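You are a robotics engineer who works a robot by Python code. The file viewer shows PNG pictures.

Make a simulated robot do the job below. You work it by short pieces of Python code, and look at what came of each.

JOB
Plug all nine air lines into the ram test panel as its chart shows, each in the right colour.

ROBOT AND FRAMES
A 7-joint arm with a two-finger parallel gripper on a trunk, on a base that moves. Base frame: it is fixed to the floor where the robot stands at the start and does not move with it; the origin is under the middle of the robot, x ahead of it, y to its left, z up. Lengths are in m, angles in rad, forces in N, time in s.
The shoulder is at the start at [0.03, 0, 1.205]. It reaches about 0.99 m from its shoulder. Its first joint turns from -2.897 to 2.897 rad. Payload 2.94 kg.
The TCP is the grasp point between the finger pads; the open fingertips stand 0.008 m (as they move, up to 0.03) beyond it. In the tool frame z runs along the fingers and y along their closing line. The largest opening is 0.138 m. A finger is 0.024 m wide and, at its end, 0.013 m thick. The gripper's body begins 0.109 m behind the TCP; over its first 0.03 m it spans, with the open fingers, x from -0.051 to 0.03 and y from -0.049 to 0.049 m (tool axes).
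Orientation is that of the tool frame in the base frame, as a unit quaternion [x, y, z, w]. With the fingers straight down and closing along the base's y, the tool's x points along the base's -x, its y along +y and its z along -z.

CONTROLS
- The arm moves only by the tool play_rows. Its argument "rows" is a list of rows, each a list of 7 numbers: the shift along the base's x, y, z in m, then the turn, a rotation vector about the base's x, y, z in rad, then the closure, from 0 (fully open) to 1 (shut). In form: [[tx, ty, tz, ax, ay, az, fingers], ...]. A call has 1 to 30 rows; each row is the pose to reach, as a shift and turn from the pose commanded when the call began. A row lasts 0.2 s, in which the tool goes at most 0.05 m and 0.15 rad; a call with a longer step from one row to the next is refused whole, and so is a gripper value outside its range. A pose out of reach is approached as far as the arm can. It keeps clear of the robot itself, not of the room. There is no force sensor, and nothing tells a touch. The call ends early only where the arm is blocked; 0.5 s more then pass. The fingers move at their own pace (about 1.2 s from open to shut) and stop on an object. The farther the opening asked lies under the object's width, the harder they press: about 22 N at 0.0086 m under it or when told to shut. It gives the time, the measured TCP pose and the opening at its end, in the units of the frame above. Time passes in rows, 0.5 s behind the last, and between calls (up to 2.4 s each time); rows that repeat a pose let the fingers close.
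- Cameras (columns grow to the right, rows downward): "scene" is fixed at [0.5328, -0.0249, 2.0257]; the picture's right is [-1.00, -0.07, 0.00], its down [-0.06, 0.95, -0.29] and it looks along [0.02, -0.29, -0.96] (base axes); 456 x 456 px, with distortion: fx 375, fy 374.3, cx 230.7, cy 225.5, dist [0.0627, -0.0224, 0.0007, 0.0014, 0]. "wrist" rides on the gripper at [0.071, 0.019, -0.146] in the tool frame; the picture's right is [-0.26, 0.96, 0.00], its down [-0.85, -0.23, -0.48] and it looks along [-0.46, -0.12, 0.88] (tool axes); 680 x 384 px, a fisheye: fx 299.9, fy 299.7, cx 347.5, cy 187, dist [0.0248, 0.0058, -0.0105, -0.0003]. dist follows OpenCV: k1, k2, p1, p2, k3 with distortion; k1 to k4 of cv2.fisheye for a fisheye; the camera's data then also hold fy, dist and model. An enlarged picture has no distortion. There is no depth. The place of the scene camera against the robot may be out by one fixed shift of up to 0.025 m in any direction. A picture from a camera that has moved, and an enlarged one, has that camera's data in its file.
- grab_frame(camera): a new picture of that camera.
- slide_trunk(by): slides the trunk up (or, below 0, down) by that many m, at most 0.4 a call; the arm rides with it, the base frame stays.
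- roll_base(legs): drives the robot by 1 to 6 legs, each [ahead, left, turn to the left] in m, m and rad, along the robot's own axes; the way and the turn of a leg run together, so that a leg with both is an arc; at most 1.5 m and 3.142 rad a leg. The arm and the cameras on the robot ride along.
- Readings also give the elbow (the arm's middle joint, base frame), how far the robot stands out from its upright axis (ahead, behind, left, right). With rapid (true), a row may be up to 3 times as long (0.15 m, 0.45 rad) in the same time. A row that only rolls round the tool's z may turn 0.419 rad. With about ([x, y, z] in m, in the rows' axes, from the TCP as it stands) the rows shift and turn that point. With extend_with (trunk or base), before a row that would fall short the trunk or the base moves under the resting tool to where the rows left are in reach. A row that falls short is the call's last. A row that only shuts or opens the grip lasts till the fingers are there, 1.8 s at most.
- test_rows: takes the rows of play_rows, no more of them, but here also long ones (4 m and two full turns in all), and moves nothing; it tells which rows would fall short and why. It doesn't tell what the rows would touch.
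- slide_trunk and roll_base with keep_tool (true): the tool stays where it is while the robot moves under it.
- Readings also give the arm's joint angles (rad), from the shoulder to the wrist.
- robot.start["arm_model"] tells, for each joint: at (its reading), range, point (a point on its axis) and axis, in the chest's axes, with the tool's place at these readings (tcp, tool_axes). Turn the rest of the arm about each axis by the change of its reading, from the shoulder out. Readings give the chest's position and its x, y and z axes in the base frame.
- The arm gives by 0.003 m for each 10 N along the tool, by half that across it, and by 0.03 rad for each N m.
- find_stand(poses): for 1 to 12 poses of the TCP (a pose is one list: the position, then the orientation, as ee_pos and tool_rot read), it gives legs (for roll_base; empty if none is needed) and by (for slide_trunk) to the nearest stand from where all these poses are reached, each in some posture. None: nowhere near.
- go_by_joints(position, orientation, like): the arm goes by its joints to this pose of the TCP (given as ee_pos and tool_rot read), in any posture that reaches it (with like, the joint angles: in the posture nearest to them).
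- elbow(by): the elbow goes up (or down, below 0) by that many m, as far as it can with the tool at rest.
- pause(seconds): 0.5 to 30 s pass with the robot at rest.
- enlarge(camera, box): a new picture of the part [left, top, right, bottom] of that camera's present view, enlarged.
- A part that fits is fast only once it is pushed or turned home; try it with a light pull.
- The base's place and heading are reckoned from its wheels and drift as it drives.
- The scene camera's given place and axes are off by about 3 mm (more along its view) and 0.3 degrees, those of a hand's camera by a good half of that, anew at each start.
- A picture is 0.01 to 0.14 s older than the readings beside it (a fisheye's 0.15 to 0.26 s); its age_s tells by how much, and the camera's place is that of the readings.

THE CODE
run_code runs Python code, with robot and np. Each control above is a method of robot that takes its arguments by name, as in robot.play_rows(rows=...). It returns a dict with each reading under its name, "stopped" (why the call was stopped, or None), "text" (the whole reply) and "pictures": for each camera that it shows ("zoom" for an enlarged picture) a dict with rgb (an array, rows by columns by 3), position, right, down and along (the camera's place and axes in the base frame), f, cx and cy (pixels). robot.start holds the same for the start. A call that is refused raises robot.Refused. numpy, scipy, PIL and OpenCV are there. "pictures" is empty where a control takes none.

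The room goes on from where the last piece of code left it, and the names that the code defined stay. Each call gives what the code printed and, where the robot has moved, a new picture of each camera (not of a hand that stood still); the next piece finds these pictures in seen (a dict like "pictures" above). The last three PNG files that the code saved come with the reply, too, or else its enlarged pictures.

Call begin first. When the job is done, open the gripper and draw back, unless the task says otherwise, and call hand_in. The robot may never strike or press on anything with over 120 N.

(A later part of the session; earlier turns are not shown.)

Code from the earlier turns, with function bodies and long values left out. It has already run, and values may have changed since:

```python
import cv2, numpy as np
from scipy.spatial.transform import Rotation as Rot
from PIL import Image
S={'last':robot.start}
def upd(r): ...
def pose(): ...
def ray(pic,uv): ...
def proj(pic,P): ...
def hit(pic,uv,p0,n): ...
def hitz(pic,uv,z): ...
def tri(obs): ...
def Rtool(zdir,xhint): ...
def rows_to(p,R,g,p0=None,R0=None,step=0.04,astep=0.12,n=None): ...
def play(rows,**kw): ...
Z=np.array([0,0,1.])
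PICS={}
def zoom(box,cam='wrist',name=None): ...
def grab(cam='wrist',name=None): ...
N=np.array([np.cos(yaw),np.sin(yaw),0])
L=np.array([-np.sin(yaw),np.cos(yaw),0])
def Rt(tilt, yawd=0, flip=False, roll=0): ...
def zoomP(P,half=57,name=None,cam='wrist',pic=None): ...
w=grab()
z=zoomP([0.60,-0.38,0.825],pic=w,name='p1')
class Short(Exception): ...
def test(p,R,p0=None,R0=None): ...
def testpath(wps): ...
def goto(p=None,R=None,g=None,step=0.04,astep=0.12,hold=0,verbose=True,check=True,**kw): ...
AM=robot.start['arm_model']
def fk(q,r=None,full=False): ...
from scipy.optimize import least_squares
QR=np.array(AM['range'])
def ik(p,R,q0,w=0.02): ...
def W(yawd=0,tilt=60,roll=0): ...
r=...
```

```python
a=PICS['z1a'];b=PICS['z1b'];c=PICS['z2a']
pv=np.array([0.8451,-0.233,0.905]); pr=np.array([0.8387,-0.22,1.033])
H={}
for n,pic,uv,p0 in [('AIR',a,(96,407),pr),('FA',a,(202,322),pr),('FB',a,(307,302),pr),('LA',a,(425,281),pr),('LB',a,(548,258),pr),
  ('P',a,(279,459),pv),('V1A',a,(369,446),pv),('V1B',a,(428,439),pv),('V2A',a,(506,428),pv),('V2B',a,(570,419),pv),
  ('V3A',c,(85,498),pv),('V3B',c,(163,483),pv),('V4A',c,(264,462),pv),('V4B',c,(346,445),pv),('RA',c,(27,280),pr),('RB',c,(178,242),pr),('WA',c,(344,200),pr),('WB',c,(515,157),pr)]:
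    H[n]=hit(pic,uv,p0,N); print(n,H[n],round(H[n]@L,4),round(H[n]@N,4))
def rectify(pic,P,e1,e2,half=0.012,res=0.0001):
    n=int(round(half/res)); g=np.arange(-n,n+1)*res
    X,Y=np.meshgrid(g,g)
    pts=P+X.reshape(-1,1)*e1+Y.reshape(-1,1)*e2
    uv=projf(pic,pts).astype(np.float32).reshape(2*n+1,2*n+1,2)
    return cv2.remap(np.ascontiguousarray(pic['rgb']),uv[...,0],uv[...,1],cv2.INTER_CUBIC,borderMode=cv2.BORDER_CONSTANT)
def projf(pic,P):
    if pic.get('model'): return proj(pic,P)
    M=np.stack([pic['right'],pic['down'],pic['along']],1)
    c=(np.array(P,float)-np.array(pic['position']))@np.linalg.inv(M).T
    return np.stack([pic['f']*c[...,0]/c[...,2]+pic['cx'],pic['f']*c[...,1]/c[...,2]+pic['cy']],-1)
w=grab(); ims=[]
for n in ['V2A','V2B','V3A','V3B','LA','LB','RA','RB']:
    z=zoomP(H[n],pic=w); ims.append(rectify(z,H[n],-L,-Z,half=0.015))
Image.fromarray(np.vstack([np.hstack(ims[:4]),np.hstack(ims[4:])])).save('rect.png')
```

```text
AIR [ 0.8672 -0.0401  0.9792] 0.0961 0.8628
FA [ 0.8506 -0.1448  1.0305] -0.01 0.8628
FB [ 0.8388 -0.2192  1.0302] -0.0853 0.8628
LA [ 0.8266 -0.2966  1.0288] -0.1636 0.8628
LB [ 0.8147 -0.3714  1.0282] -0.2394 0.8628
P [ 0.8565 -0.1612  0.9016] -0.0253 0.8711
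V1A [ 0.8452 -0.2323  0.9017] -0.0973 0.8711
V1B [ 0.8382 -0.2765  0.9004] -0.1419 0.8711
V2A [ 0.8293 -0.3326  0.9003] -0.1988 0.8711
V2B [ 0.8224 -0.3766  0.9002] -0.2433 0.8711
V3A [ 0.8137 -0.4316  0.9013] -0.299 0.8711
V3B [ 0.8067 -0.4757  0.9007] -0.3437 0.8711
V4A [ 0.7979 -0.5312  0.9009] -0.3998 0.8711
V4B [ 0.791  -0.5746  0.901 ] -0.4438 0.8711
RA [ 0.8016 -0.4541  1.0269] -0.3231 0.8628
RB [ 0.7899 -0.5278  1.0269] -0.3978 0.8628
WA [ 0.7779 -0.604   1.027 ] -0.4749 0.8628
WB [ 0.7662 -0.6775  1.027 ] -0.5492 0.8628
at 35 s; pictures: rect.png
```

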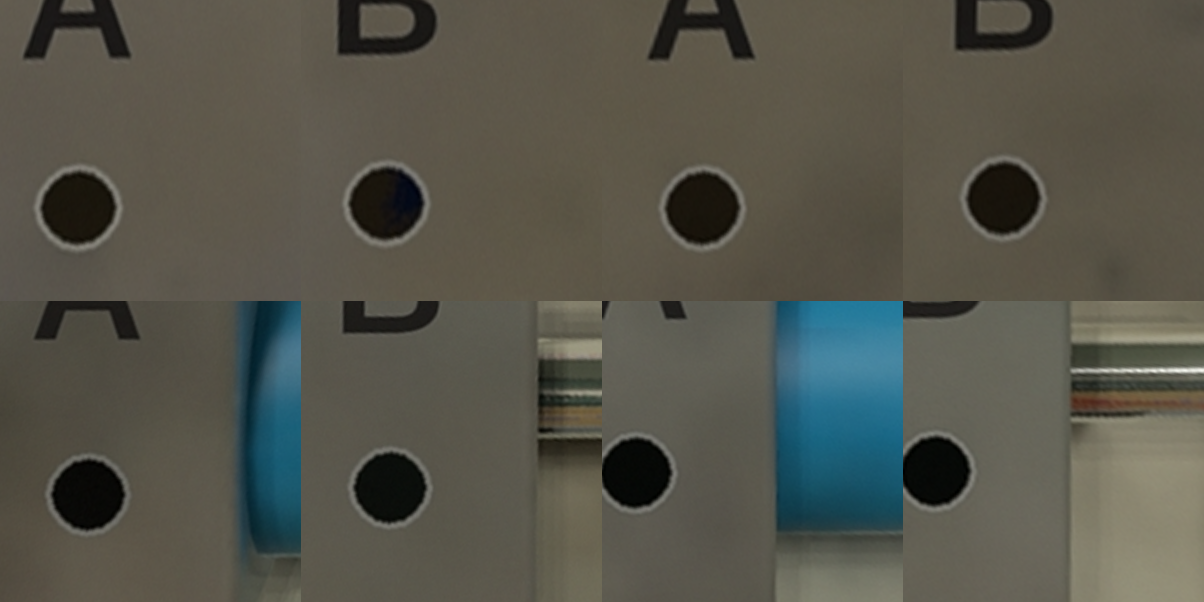

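```python
def gray(im): return cv2.cvtColor(im,cv2.COLOR_RGB2GRAY).astype(np.float32)
def holetmpl(r,res=0.0001):
    n=int(0.0056/res); g=np.arange(-n,n+1)*res; X,Y=np.meshgrid(g,g); d=np.hypot(X,Y)
    t=np.where(d<r,-1.0,np.where(d<r*1.14,0.8,0.0)).astype(np.float32)
    return cv2.GaussianBlur(t,(0,0),1.5)
def findhole(z,P,half=0.018,Nn=None):
    im=rectify(z,P,-L,-Z,half=half); g=gray(im); best=None
    for r in (0.0034,0.00355,0.0037,0.00385):
        t=holetmpl(r); m=cv2.matchTemplate(g,t,cv2.TM_CCOEFF_NORMED)
        _,mx,_,loc=cv2.minMaxLoc(m)
        if best is None or mx>best[0]: best=(mx,loc,m,t.shape[0]//2,r)
    mx,(x,y),m,h,r=best
    if not(0<x<m.shape[1]-1 and 0<y<m.shape[0]-1): return None,0,r
    dx=0.5*(m[y,x-1]-m[y,x+1])/(m[y,x-1]-2*m[y,x]+m[y,x+1]); dy=0.5*(m[y-1,x]-m[y+1,x])/(m[y-1,x]-2*m[y,x]+m[y+1,x])
    n=im.shape[0]//2
    Q=P+(-L)*(x+dx+h-n)*1e-4+(-Z)*(y+dy+h-n)*1e-4
    return Q,mx,r
def camM(pic):
    M=np.stack([pic['right'],pic['down'],pic['along']],1); U,_,Vt=np.linalg.svd(M); return U@Vt
OBS=[]; VIEWS=[]
def survey(names=None,half=0.018):
    w=grab(); vi=len(VIEWS); VIEWS.append(dict(pos=np.array(w['position']),M=camM(w),ee=np.array(S['last']['ee_pos']),q=S['last']['joint angles'],w=w)); got=[]
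    for n,P in H.items():
        if names and n not in names: continue
        u,v=proj(w,P); d=P-w['position']; dist=np.linalg.norm(d)
        if not(60<u<620 and 25<v<300) or dist>0.45 or d@N/dist<0.45: continue
        z=zoomP(P,pic=w); Q,sc_,r=findhole(z,P,half)
        if Q is not None and sc_>0.8:
            dd=Q-np.array(z['position']); dd/=np.linalg.norm(dd)
            OBS.append((vi,n,camM(w).T@dd)); got.append(f"{n}:{sc_:.2f}")
    print(vi,' '.join(got))
def PP(l,n,z): return L*l+N*n+Z*z
survey()
for l,n,zz,yw,t in [(-0.1,0.76,1.0,0,60),(0.03,0.76,1.03,0,60),(0.06,0.77,0.95,-20,60),(-0.06,0.78,0.93,15,62),(-0.2,0.77,0.94,-15,65),(-0.33,0.77,0.94,10,60),(-0.45,0.77,0.95,20,62),(-0.52,0.76,1.03,0,60),(-0.40,0.76,1.06,-20,70),(-0.25,0.76,1.08,20,72),(-0.05,0.76,1.09,0,70)]:
    goto(PP(l,n,zz),W(yw,t),hold=2); survey()
```

```text
0 LA:0.98 LB:0.99 P:0.98 V1A:0.88 V1B:0.98 V2A:0.98 V2B:0.98 V3A:0.98 V3B:0.98 V4A:0.98 RA:0.98 RB:0.97
at [ 0.7363 -0.2187  1.    ] err [ 1.3 -1.   0. ] ang [0.0002 0.0001 0.0017] w 0.1378 q [-0.29  0.48  0.05  1.5  -0.3   0.69  0.52]
1 AIR:0.97 FA:0.97 FB:0.98 LA:0.97 LB:0.96 P:0.98 V1A:0.99 V1B:0.98 V2A:0.98 V2B:0.97 V3A:0.98 V3B:0.99 V4A:0.98
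at [ 0.7551 -0.0918  1.0301] err [-0.2 -2.5  0.1] ang [0.0002 0.0001 0.0017] w 0.1378 q [-0.52  0.62  0.03  1.18 -0.36  0.92  0.7 ]
2 AIR:0.98 FA:0.97 FB:0.98 P:0.98 V1A:0.98 V1B:0.98 V2A:0.98 V2B:0.98
at [ 0.7708 -0.0626  0.9489] err [ 0.9 -1.4 -1.1] ang [-0.001  -0.0021  0.0082] w 0.1378 q [-0.68  0.86 -0.11  0.98 -0.4   1.02  1.13]
3 AIR:0.97 P:0.98 V1A:0.98 V1B:0.97
at [ 0.761  -0.1829  0.9287] err [-0.  -1.6 -1.3] ang [0.0057 0.0034 0.004 ] w 0.1378 q [-0.16  0.64  0.23  1.44 -0.28  0.6   0.25]
4 P:0.97 V1A:0.97 V2B:0.98 V3A:0.98 V3B:0.93
at [ 0.7291 -0.3198  0.9397] err [-0.1 -1.8 -0.3] ang [0.0037 0.0006 0.0027] w 0.1378 q [-0.18  0.56 -0.01  1.51 -0.27  0.7   0.62]
5 FB:0.97 P:0.97 V1B:0.98 V2A:0.98 V2B:0.97 V3A:0.98 V3B:0.98 V4A:0.99
at [ 0.7102 -0.4465  0.9395] err [ 1.3 -0.1 -0.5] ang [0.003  0.0036 0.002 ] w 0.1378 q [ 0.45  0.54  0.4   1.62 -0.08  0.52 -0.27]
6 V1A:0.85 V2B:0.98 V3A:0.98 V3B:0.98 V4A:0.98
at [ 0.6892 -0.5657  0.9478] err [-0.9 -0.8 -2.2] ang [0.0041 0.004  0.0053] w 0.1378 q [ 0.74  0.69  0.54  1.38 -0.02  0.77 -0.71]
7 LA:0.92 V3A:0.98 V3B:0.97 V4A:0.98 V4B:0.98
at [ 0.6683 -0.63    1.0301] err [-1.   2.5  0.1] ang [ 0.0097 -0.0026  0.0043] w 0.1378 q [ 0.74  0.56  0.42  1.32  0.    0.82 -0.42]
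8 V2B:0.97 V3A:0.97 V3B:0.97 V4A:0.98 V4B:0.99 WA:0.96 WB:0.98
at [ 0.6881 -0.5126  1.0594] err [ 0.   1.4 -0.6] ang [ 0.0025 -0.0026 -0.0005] w 0.1378 q [ 0.31  0.52  0.21  1.21 -0.2   1.09  0.27]
9 LB:0.98 V1B:0.97 V2A:0.97 V2B:0.97 V3A:0.98 V3B:0.98 V4A:0.98 V4B:0.98 RB:0.97 WA:0.98
at [ 0.7116 -0.365   1.079 ] err [ 0.1  0.8 -1. ] ang [0.0031 0.0017 0.0053] w 0.1378 q [ 0.29  0.55  0.47  1.14 -0.16  1.2  -0.23]
10 FB:0.98 LA:0.98 LB:0.98 V1A:0.97 V1B:0.98 V2A:0.98 V2B:0.98 V3A:0.98 V3B:0.98 V4A:0.98 V4B:0.98 RA:0.98
at [ 0.7438 -0.166   1.0897] err [ 1.   2.3 -0.3] ang [ 0.0036  0.002  -0.0009] w 0.1378 q [-0.23  0.64  0.32  0.93 -0.35  1.28  0.51]
11 FA:0.97 FB:0.97 LA:0.98 V1A:0.98 V1B:0.98 V2A:0.97 V2B:0.97
at 52 s; pictures: scene, wrist, 234_zoom.png, 235_zoom.png, 236_zoom.png
```

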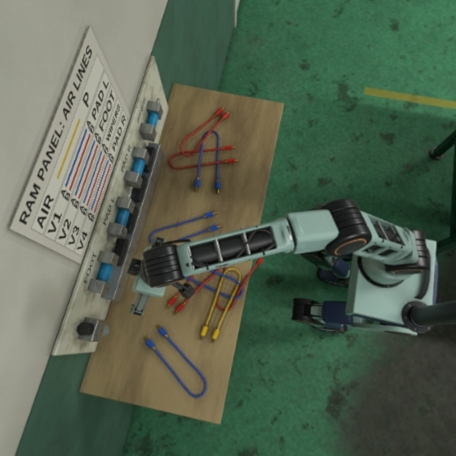

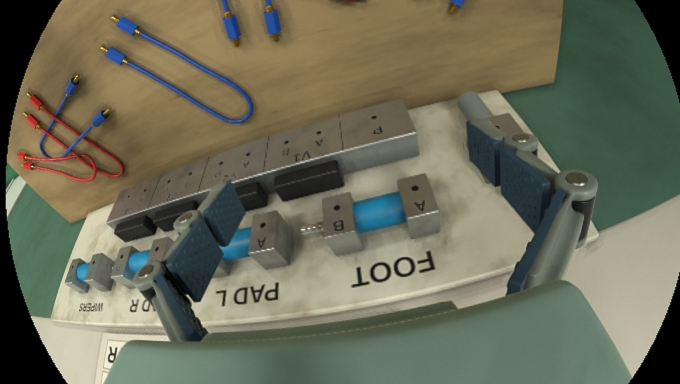

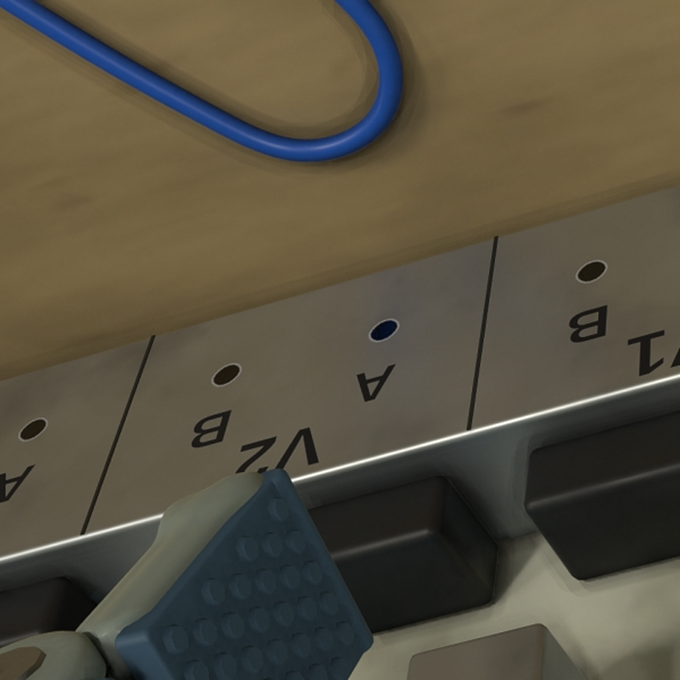

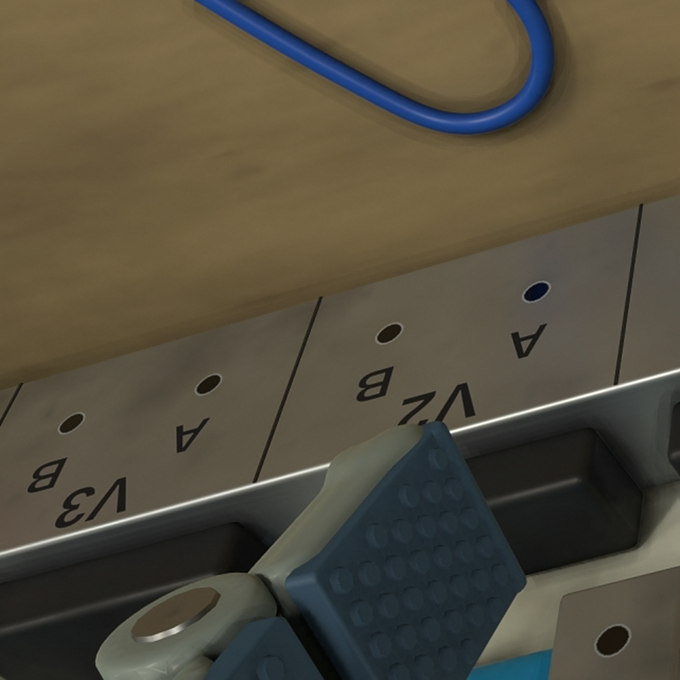

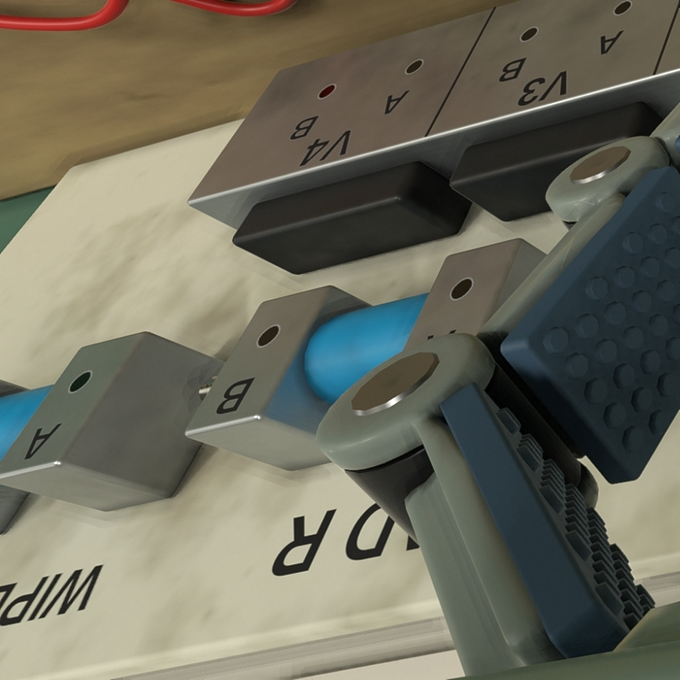

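```python
for l,n,zz,yw,t in [(-0.3,0.77,1.05,0,60),(-0.44,0.77,1.06,0,60),(-0.58,0.77,1.05,10,60),(-0.5,0.77,1.10,-15,66),(-0.35,0.72,1.05,-10,55)]:
    goto(PP(l,n,zz),W(yw,t),hold=2,verbose=False); survey()
def bundle(sp=0.0005,sr=0.001,so=0.0003,verbose=True):
    names=list(H); nv=len(VIEWS); idx={n:i for i,n in enumerate(names)}
    vi=np.array([o[0] for o in OBS]); hi=np.array([idx[o[1]] for o in OBS]); D=np.array([o[2] for o in OBS])
    VP=np.array([v['pos'] for v in VIEWS]); VM=np.array([v['M'] for v in VIEWS])
    def unpack(x): return x[:54].reshape(18,3),x[54:57],x[57:60],x[60:].reshape(nv,6)
    def f(x):
        Pq,dr,dt,dv=unpack(x)
        M=Rot.from_rotvec(dv[:,3:]).as_matrix()@VM@Rot.from_rotvec(dr).as_matrix(); C=VP+VM@dt+dv[:,:3]
        d=np.einsum('nji,nj->ni',M[vi],Pq[hi]-C[vi]); d/=np.linalg.norm(d,axis=1,keepdims=True)
        return np.r_[((d-D)/so).ravel(),dr/0.004,dt/0.002,(dv[:,:3]/sp).ravel(),(dv[:,3:]/sr).ravel()]
    x0=np.r_[np.array([H[n] for n in names]).ravel(),np.zeros(6+6*nv)]
    s=least_squares(f,x0,loss='soft_l1',x_scale=0.001); Pq,dr,dt,dv=unpack(s.x)
    if verbose:
        cov=np.linalg.inv(s.jac.T@s.jac); sd=np.sqrt(np.diag(cov))
        print('obs rms',np.sqrt(np.mean(s.fun[:3*len(OBS)]**2))*so,'dr',dr,sd[54:57],'dt',dt,sd[57:60]); print((dv*1000).round(1))
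        for n in names: P=Pq[idx[n]]; print(n,P,'l,n',round(P@L,4),round(P@N,4),(sd[3*idx[n]:3*idx[n]+3]*1000).round(2))
    return {n:Pq[idx[n]] for n in names},dr,dt
Hb,dr,dt=bundle()
```

```text
12 FB:0.98 LB:0.98 P:0.98 V1A:0.98 V1B:0.98 V2A:0.98 V2B:0.98 V3A:0.98 V3B:0.98 V4A:0.98 V4B:0.99 RA:0.97 RB:0.96
13 LB:0.98 V1B:0.97 V2A:0.97 V2B:0.98 V3A:0.98 V3B:0.98 V4A:0.98 V4B:0.98 RB:0.98 WA:0.97 WB:0.98
14 V3A:0.97 V3B:0.97 V4A:0.97 V4B:0.98 WA:0.97 WB:0.97
15 V3B:0.97 V4A:0.97 V4B:0.97 RA:0.98 RB:0.98 WA:0.97 WB:0.97
16 LA:0.98 V1A:0.98 V1B:0.98 V2A:0.98 V2B:0.98 V3A:0.98 V3B:0.98 V4A:0.99 V4B:0.99 RA:0.98 RB:0.97 WA:0.97
obs rms 8.706213809476293e-05 dr [-0.0044 -0.0018 -0.0038] [0.0017 0.0012 0.0011] dt [0.0002 0.0003 0.0024] [0.0009 0.0015 0.0013]
[[ 0.9 -0.1  0.4 -1.7 -1.9  0. ]
 [-0.6 -0.1  0.2 -1.6  1.8  0.2]
 [ 0.1  1.5  0.3 -2.9  0.9 -0.1]
 [-0.8 -0.2 -0.7 -0.5  0.6 -1.1]
 [ 0.7 -0.   1.7 -1.1 -0.6  1.2]
 [ 0.1  0.4  0.1  7.7 -0.1 -3.6]
 [ 1.1  0.7 -1.4 -0.1  0.3  2.9]
 [ 1.   1.5 -0.6  0.4  0.1  0.1]
 [-1.5 -0.3  1.5  1.1 -0.1 -0.8]
 [ 0.2 -0.2 -0.1  0.9 -0.1  0.4]
 [-0.8 -0.1 -1.   1.6 -0.2 -1.3]
 [-0.3 -1.1  0.2  0.5 -0.2 -1.6]
 [-1.1 -1.5 -1.4 -1.9  0.8  8.7]
 [-0.2  0.4  1.1  2.6 -0.3  1.9]
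 [-0.5 -1.2  0.1  2.4  0.4  0.2]
 [ 0.8  0.1  0.2 -1.6 -1.5 -2.5]
 [ 0.9  0.1 -0.6 -1.4  0.3  0.1]]
AIR [ 0.8673 -0.0326  0.9716] l,n 0.1035 0.8617 [0.92 1.06 1.87]
FA [ 0.8522 -0.1385  1.0248] l,n -0.0035 0.8634 [0.84 1.04 1.87]
FB [ 0.842  -0.2137  1.0248] l,n -0.0793 0.8651 [0.8  1.02 1.86]
LA [ 0.8312 -0.2918  1.0249] l,n -0.1582 0.8666 [0.8  1.01 1.85]
LB [ 0.8206 -0.367   1.025 ] l,n -0.2341 0.868 [0.82 1.01 1.85]
P [ 0.8497 -0.1584  0.9018] l,n -0.0236 0.8641 [0.86 1.03 1.86]
V1A [ 0.8401 -0.2287  0.9019] l,n -0.0945 0.8655 [0.85 1.02 1.86]
V1B [ 0.834  -0.2723  0.9019] l,n -0.1384 0.8663 [0.84 1.02 1.86]
V2A [ 0.8263 -0.3277  0.902 ] l,n -0.1944 0.8673 [0.84 1.02 1.85]
V2B [ 0.8202 -0.3712  0.9021] l,n -0.2383 0.8681 [0.85 1.02 1.85]
V3A [ 0.8123 -0.4266  0.9022] l,n -0.2943 0.8691 [0.86 1.02 1.85]
V3B [ 0.8062 -0.4702  0.9022] l,n -0.3383 0.8699 [0.87 1.02 1.85]
V4A [ 0.7985 -0.5256  0.9023] l,n -0.3942 0.8709 [0.9  1.03 1.85]
V4B [ 0.7923 -0.5692  0.9024] l,n -0.4382 0.8716 [0.92 1.04 1.86]
RA [ 0.8098 -0.4453  1.0251] l,n -0.3131 0.8695 [0.85 1.02 1.85]
RB [ 0.7993 -0.5205  1.0252] l,n -0.3891 0.8708 [0.87 1.02 1.86]
WA [ 0.788  -0.5986  1.0255] l,n -0.468 0.8719 [0.9  1.04 1.86]
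WB [ 0.7775 -0.6739  1.0255] l,n -0.544 0.8734 [0.98 1.06 1.87]
at 59 s; pictures: scene, wrist, 308_zoom.png, 309_zoom.png, 310_zoom.png
```

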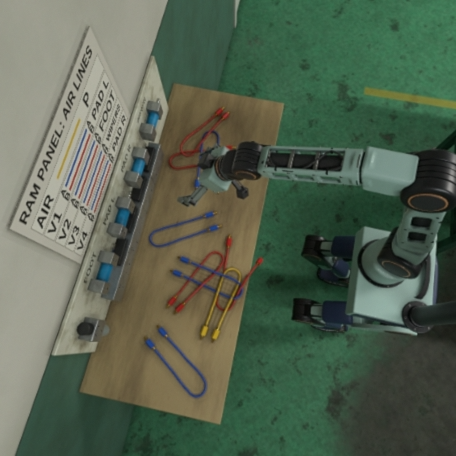

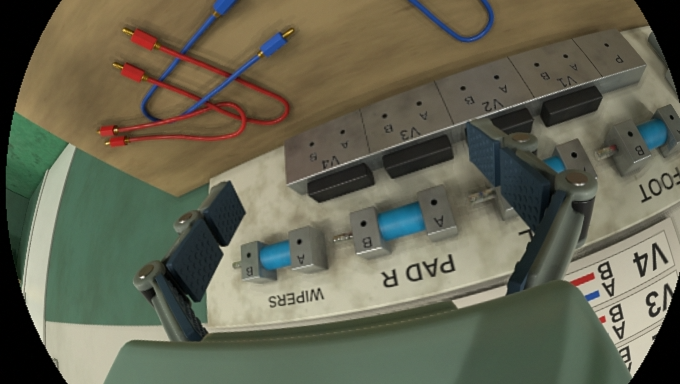

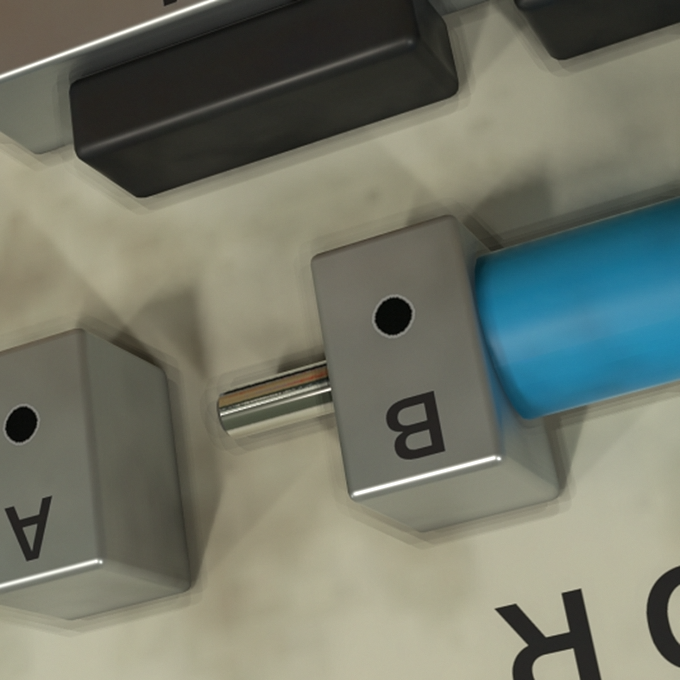

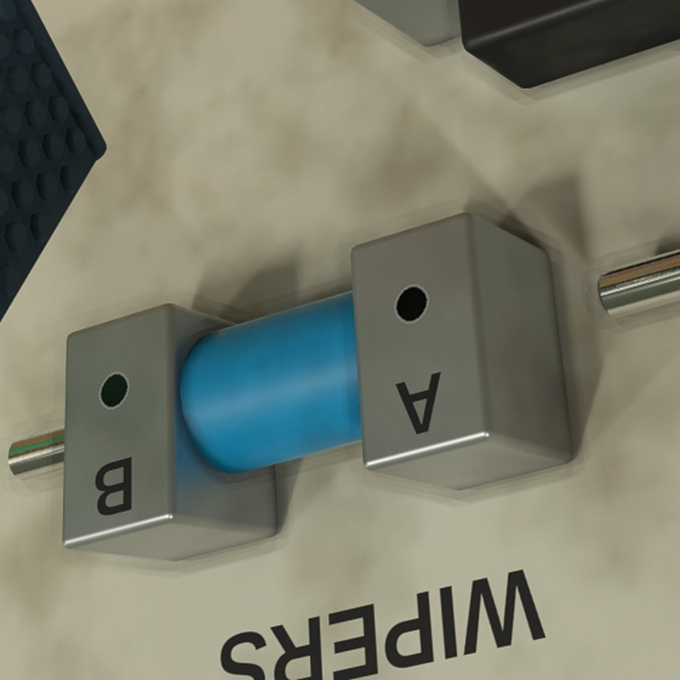

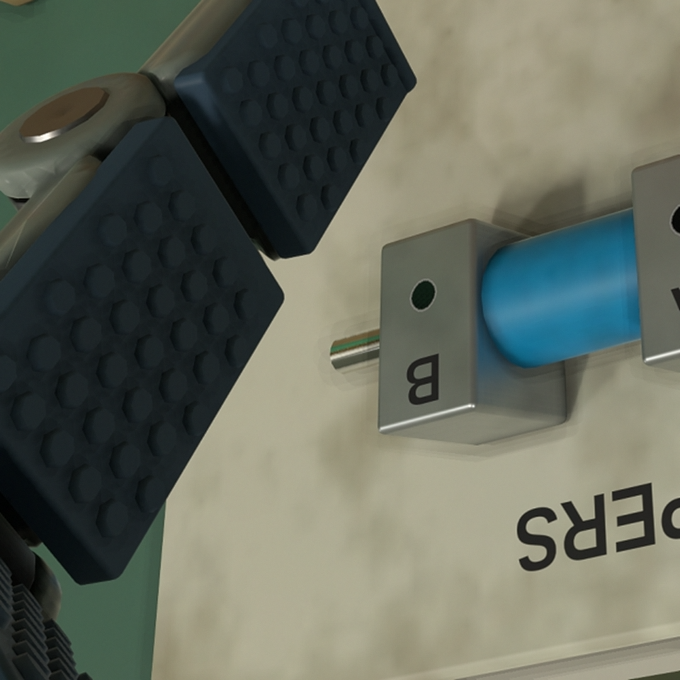

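```python
Pm=np.array(list(Hb.values())); A=np.c_[Pm[:,1],np.ones(18)]; co=np.linalg.lstsq(A,Pm[:,0],rcond=None)[0]
yaw=-np.arctan(co[0]); print(np.degrees(yaw),(A@co-Pm[:,0])*1000)
N=np.array([np.cos(yaw),np.sin(yaw),0]); L=np.array([-np.sin(yaw),np.cos(yaw),0])
H={k:v.copy() for k,v in Hb.items()}; N0=float(np.mean(Pm@N)); print(N0,{k:round(v@L,4) for k,v in H.items()})
DR=Rot.from_rotvec(dr).as_matrix(); DT=dt.copy()
# nominal camera in tool frame
cs=[]
for v in VIEWS: cs.append(v['M'].T@(v['ee']-v['pos']))
print('tcp in cam',np.mean(cs,0),np.std(cs,0))
w0=robot.start['pictures']['wrist']; 
print(Rot.from_quat(robot.start['tool_rot']).as_matrix().T@camM(w0))
def grip(g,n=1,verbose=True):
    r=play([[0,0,0,0,0,0,g]]*n); S['g']=g
    if verbose: print('width',r['gripper_width'])
    return r
goto(PP(-0.35,0.66,1.0),W(0,60),hold=1)
grip(0.75,2); FZ={}
FZ[0.75]=(zoom([290,50,440,200]),grab(),S['last'])
grip(0.88,2); FZ[0.88]=(zoom([305,60,419,174]),grab(),S['last'])
grip(1.0,2); FZ[1.0]=(zoom([305,60,419,174]),grab(),S['last'])
```

```text
-7.958768873310104 [ 0.0721  0.3657  0.025  -0.0475 -0.0219  0.0335 -0.1204 -0.1461 -0.1386 -0.1187 -0.0556 -0.0397 -0.0248  0.0139 -0.1284 -0.0957  0.2442  0.1831]
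0.8635326107748076 {'AIR': np.float64(0.0878), 'FA': np.float64(-0.0192), 'FB': np.float64(-0.095), 'LA': np.float64(-0.1739), 'LB': np.float64(-0.2499), 'P': np.float64(-0.0393), 'V1A': np.float64(-0.1102), 'V1B': np.float64(-0.1542), 'V2A': np.float64(-0.2101), 'V2B': np.float64(-0.2541), 'V3A': np.float64(-0.31), 'V3B': np.float64(-0.354), 'V4A': np.float64(-0.41), 'V4B': np.float64(-0.454), 'RA': np.float64(-0.3289), 'RB': np.float64(-0.4049), 'WA': np.float64(-0.4838), 'WB': np.float64(-0.5598)}
tcp in cam [-0.0007 -0.0049  0.1634] [0.0005 0.0008 0.0008]
[[-0.262  -0.8484 -0.46  ]
 [ 0.9651 -0.2309 -0.1239]
 [-0.0011 -0.4764  0.8793]]
at [ 0.6038 -0.4389  0.9994] err [-1.4 -0.9 -0.6] ang [ 0.0014 -0.0058  0.0006] w 0.1378 q [ 0.52  0.17  0.38  1.95  0.05  0.51 -0.22]
width 0.0338
width 0.0162
width 0.0
at 64 s; pictures: scene, wrist, 315_zoom.png, 318_zoom.png, 321_zoom.png
```

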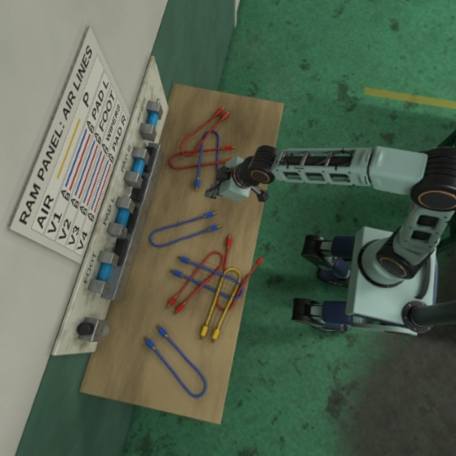

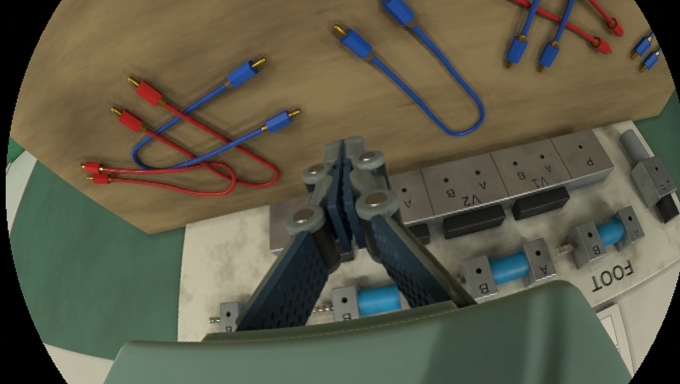

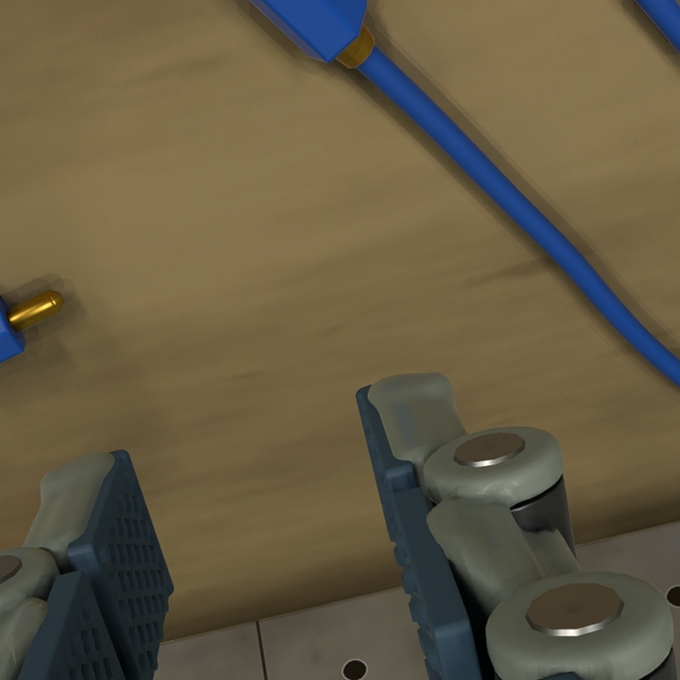

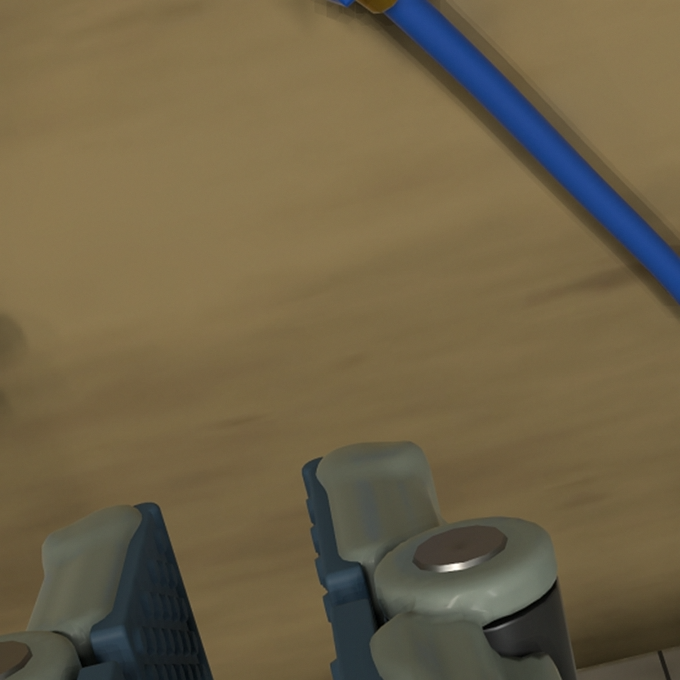

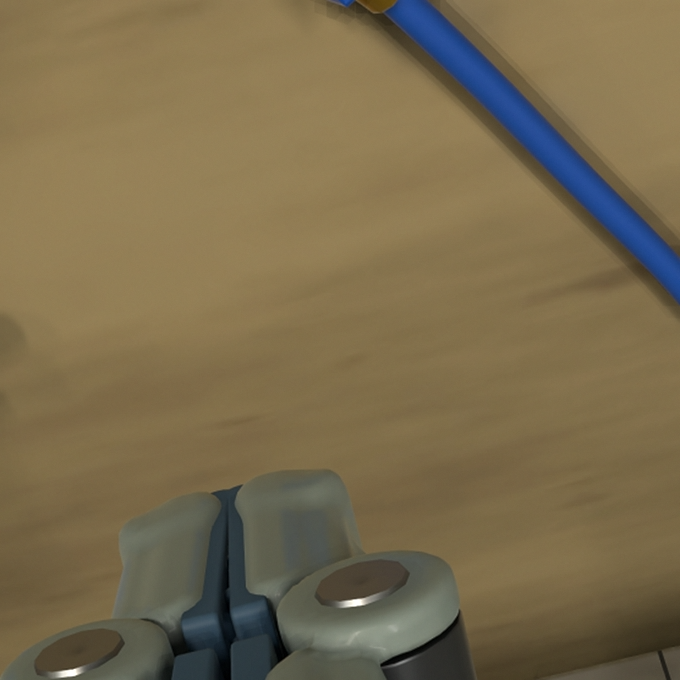

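```python
MC0=np.array([[-0.262,-0.8484,-0.46],[0.9651,-0.2309,-0.1239],[0,-0.4764,0.8793]]); U,_,Vt=np.linalg.svd(MC0); MC0=U@Vt
CC0=np.array([0.071,0.0194,-0.146])
MC=MC0@DR; CC=CC0+MC0@DT
print(CC)
def toolpic(z,w):
    # picture z (zoom or full), with w the full wrist picture at the same pose, expressed in the tool frame
    Mz=MC@camM(w).T@camM(z); o=dict(z); o.update(position=CC.copy(),right=Mz[:,0],down=Mz[:,1],along=Mz[:,2]); return o
def worldpic(z,w):
    Mw=camM(w); Mz=Mw@DR@Mw.T@camM(z); o=dict(z); o.update(position=np.array(w['position'])+Mw@DT,right=Mz[:,0],down=Mz[:,1],along=Mz[:,2]); return o
for g,uvs in [(0.75,[(128,451),(357,388)]),(0.88,[(158,503),(303,463)]),(1.0,[(230,487)])]:
    tp=toolpic(FZ[g][0],FZ[g][1])
    for uv in uvs: print(g,hit(tp,uv,[0.012,0,0],[1,0,0]))
tp=toolpic(FZ[0.75][0],FZ[0.75][1]); print(hit(tp,(173,591),[-0.012,0,0],[1,0,0]),hit(tp,(88,552),[0.012,0,0],[1,0,0]))
grip(0.0,2)
goto(PP(-0.3,0.66,1.02),W(0,88),hold=2)
w=grab(); PICS['t1']=worldpic(w,w)
z=zoom([200,30,400,230]); PICS['t1z']=worldpic(z,w)
```

```text
[ 0.0696  0.0192 -0.144 ]
0.75 [ 0.012  -0.0164  0.0275]
0.75 [0.012  0.0182 0.0294]
0.88 [ 0.012  -0.0075  0.0268]
0.88 [0.012  0.0089 0.0277]
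1.0 [0.012  0.0007 0.026 ]
[-0.012  -0.0169  0.0279] [ 0.012  -0.0183 -0.0061]
width 0.1378
at [ 0.6112 -0.3893  1.0176] err [-0.9 -0.8 -2.4] ang [0.0046 0.0025 0.0008] w 0.1378 q [ 0.3   0.46  0.38  1.38 -0.17  1.29  0.07]
at 67 s; pictures: scene, wrist, 328_zoom.png
```

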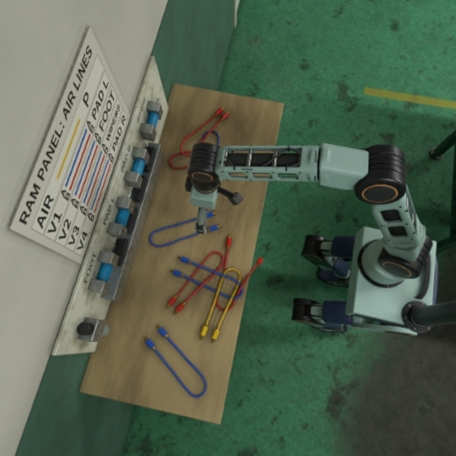

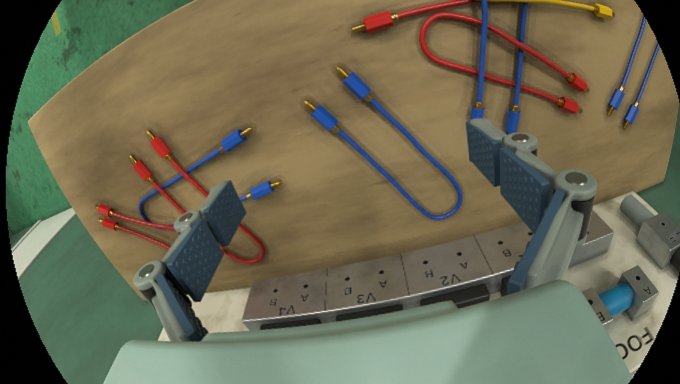

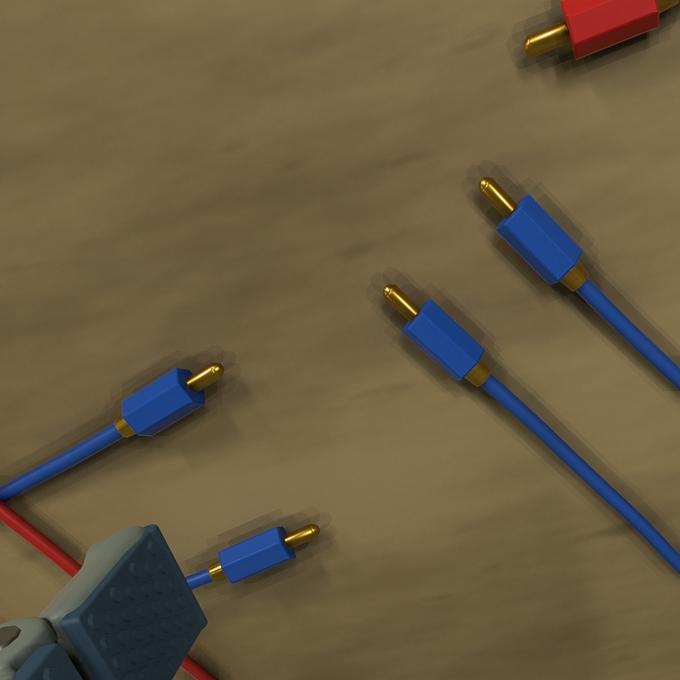

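```python
Pg=hitz(PICS['t1z'],(445,340),0.828); print(Pg, Pg@L, Pg@N)
def shot(P=None,half=57,name=None):
    w=grab()
    if P is None: o=worldpic(w,w)
    else: o=worldpic(zoomP(P,half,pic=w),w)
    if name: PICS[name]=o
    return o
shot(Pg+0.02*L,57,'m1')
goto(Pg+[0,0,0.11]+0.02*N,W(90,75),hold=2); shot(Pg+0.02*L,65,'m2')
goto(Pg+[0,0,0.11]+0.02*N,W(0,85))
goto(Pg+[0,0,0.11]+0.02*N,W(-80,72),hold=2); shot(Pg+0.02*L,65,'m3')
```

```text
[ 0.6273 -0.4205  0.828 ] -0.3296383656405146 0.6794388236404203
at [ 0.6482 -0.4223  0.9359] err [ 1.1  1.  -2.1] ang [-0.0013  0.0054  0.0011] w 0.1378 q [ 0.6   0.8   0.73  1.23 -0.25  1.28 -1.55]
at [ 0.6477 -0.4228  0.9355] err [ 0.6  0.5 -2.5] ang [ 0.0041 -0.0012 -0.0031] w 0.1378 q [ 0.27  0.59  0.28  1.4  -0.17  1.08  0.02]
at [ 0.6482 -0.4227  0.9364] err [ 1.1  0.6 -1.6] ang [ 0.006  -0.0041  0.0009] w 0.1378 q [-0.14  0.61 -0.12  1.39 -0.26  1.1   1.54]
at 77 s; pictures: scene, wrist, 331_zoom.png, 335_zoom.png, 341_zoom.png
```

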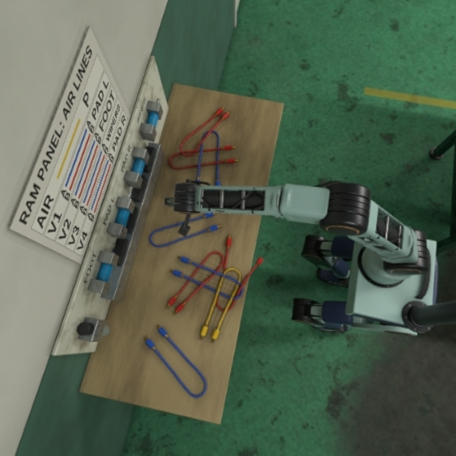

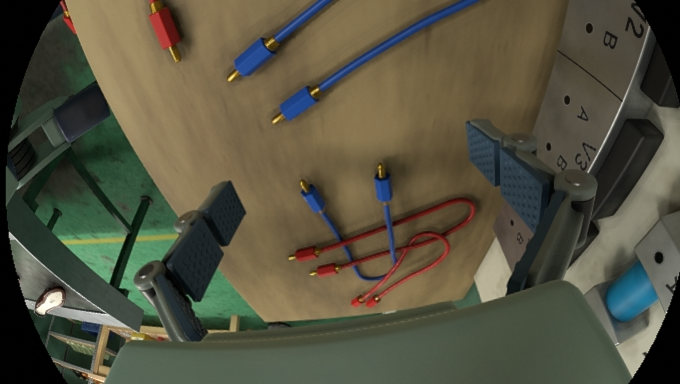

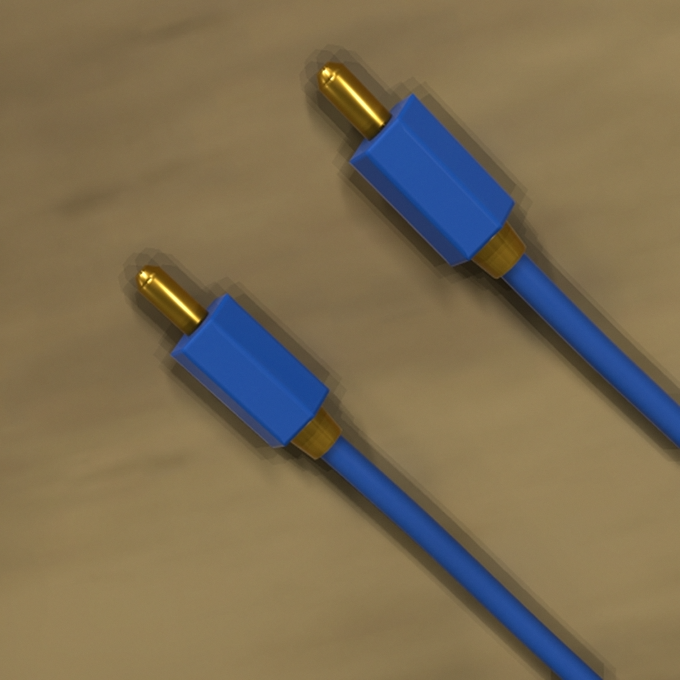

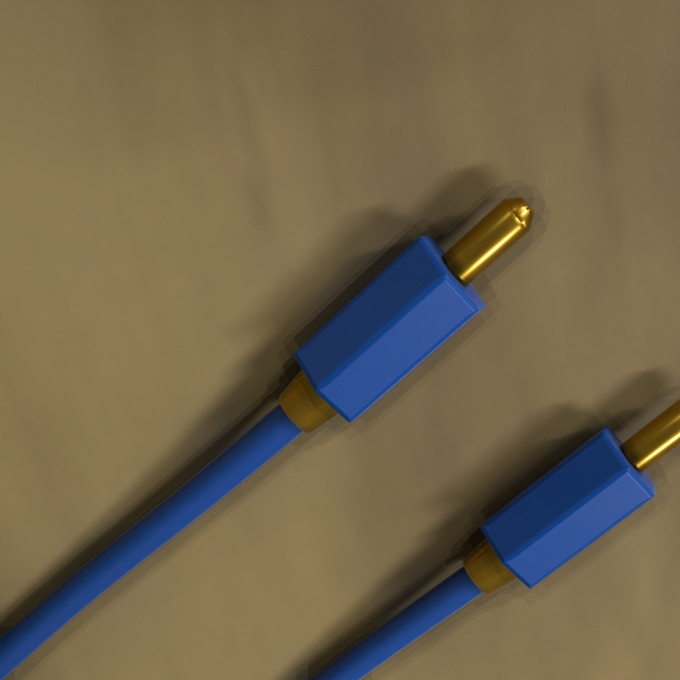

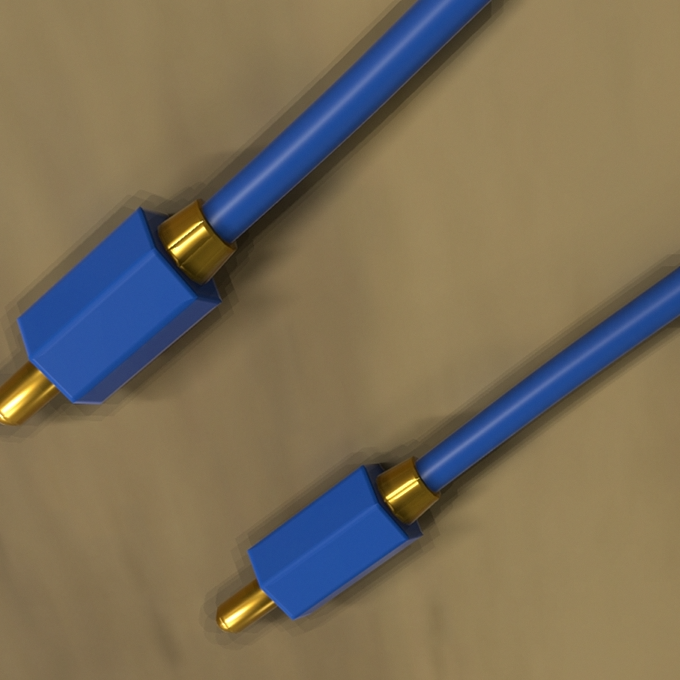

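```python
m1,m2,m3=PICS['m1'],PICS['m2'],PICS['m3']
def crop(pic,c,h=130,s=2.6):
    im=pic['rgb'][max(0,c[1]-h):c[1]+h,max(0,c[0]-h):c[0]+h]; return cv2.resize(im,None,fx=s,fy=s,interpolation=cv2.INTER_CUBIC)
tipP,res=tri([(m1,(141,269)),(m2,(528,203)),(m3,(219,626))]); print(tipP,res)
ferP,res=tri([(m1,(329,446)),(m2,(291,415)),(m3,(427,474))]); print(ferP,res,np.linalg.norm(tipP-ferP))
def axisframe(d):
    d=np.array(d,float)/np.linalg.norm(d); e1=np.cross(Z,d); e1/=np.linalg.norm(e1); return d,e1,np.cross(d,e1)
d,e1,e2=axisframe(tipP-ferP)
ims=[]
for m in (m1,m2,m3):
    c=(tipP+ferP)/2; v=c-m['position']; v/=np.linalg.norm(v); s=np.cross(v,d); s/=np.linalg.norm(s)
    im=rectify(m,c,d,s,half=0.032,res=0.00008)[250:550].copy()
    for k in range(-30,31,2): cv2.line(im,(400+int(k*12.5),0),(400+int(k*12.5),14 if k%10==0 else 6),(255,255,255),1)
    for k in range(-10,11,1): cv2.line(im,(0,150+int(k*12.5)),(14 if k%5==0 else 6,150+int(k*12.5)),(255,255,255),1)
    ims.append(im); print(v@d,v@e1,v@e2)
Image.fromarray(np.vstack(ims)).save('plug.png')
```

```text
[ 0.5944 -0.4266  0.8566] [0.0007 0.0004 0.0004]
[ 0.6385 -0.4086  0.8563] [0.0006 0.0004 0.0002] 0.04767498865239936
-0.15576032335957693 0.25857657865526434 -0.9533503420243044
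-0.18188015218459846 -0.43270592643661265 -0.882997843410696
0.35594650859552757 0.35017234874581127 -0.8664187262475898
at 77 s; pictures: plug.png
```

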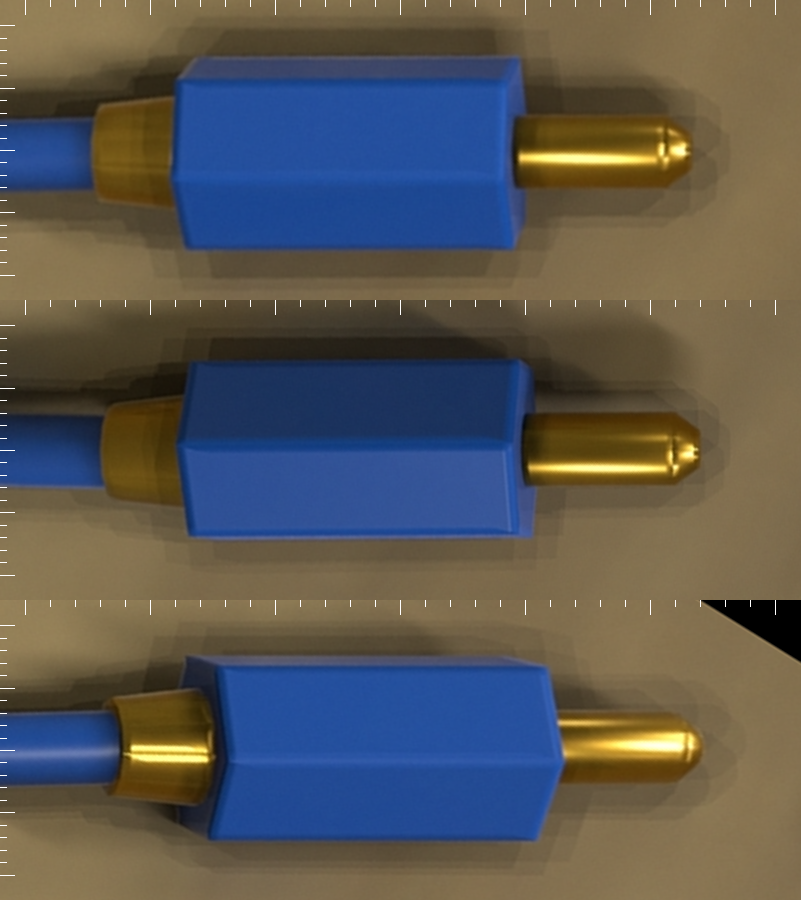

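```python
ZT=0.8495; ZA=0.8565
goto(PP(-0.3,0.66,1.05),W(0,85),verbose=False)
PARK=(PP(-0.62,0.42,1.12),W(0,88))
goto(*PARK,hold=1)
SSH=np.zeros(3)
def scenetiles():
    T=[]
    for box in ([150,70,290,210],[125,170,275,320],[70,280,250,430]):
        T.append(zoom(box,'scene'))
    return T
def ortho(pics,z=None,l0=0.30,l1=-0.85,n0=0.95,n1=0.48,res=0.001,grid=True):
    z=ZA if z is None else z
    ls=np.arange(l0,l1,-res); ns=np.arange(n0,n1,-res); Lg,Ng=np.meshgrid(ls,ns)
    P=Lg[...,None]*L+Ng[...,None]*N+z*Z; out=np.zeros(Lg.shape+(3,),np.uint8); best=np.full(Lg.shape,1e9)
    for pic in pics:
        uv=projf(pic,P.reshape(-1,3)).reshape(Lg.shape+(2,)).astype(np.float32); h,w_=pic['rgb'].shape[:2]
        im=cv2.remap(np.ascontiguousarray(pic['rgb']),uv[...,0],uv[...,1],cv2.INTER_CUBIC)
        sc_=np.maximum(abs(uv[...,0]/w_-0.5),abs(uv[...,1]/h-0.5)); m=(sc_<0.497)&(sc_<best); out[m]=im[m]; best[m]=sc_[m]
    if grid:
        for l in np.arange(np.ceil(l1*20),np.floor(l0*20)+1)/20:
            x=int(round((l0-l)/res)); cv2.line(out,(x,0),(x,8),(255,255,255),1)
            if round(l*20)%2==0: cv2.putText(out,f'{l:.1f}',(x-14,22),0,0.42,(255,255,255),1)
            for n in np.arange(np.ceil(n1*20),np.floor(n0*20)+1)/20:
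                y=int(round((n0-n)/res)); cv2.drawMarker(out,(x,y),(255,255,255),cv2.MARKER_CROSS,3,1)
        for n in np.arange(np.ceil(n1*20),np.floor(n0*20)+1)/20:
            y=int(round((n0-n)/res)); cv2.putText(out,f'{n:.2f}',(2,y+4),0,0.4,(255,255,255),1)
    return out
def smap(name='map.png',**kw):
    T=scenetiles()
    for t in T: t['position']=np.array(t['position'])+SSH
    im=ortho(T,**kw)
    if name: Image.fromarray(im).save(name)
    return im
im=smap(); print(tipP@L,tipP@N,ferP@L,ferP@N)
```

```text
at [ 0.331  -0.6719  1.1193] err [ 0.9  0.3 -0.7] ang [ 0.008  -0.0057  0.003 ] w 0.1378 q [ 0.79  0.19 -0.09  1.45  0.05  1.48 -0.9 ]
-0.34020368556861397 0.6477288581512671 -0.3162516246046591 0.6889491928724832
at 82 s; pictures: scene, wrist, map.png
```

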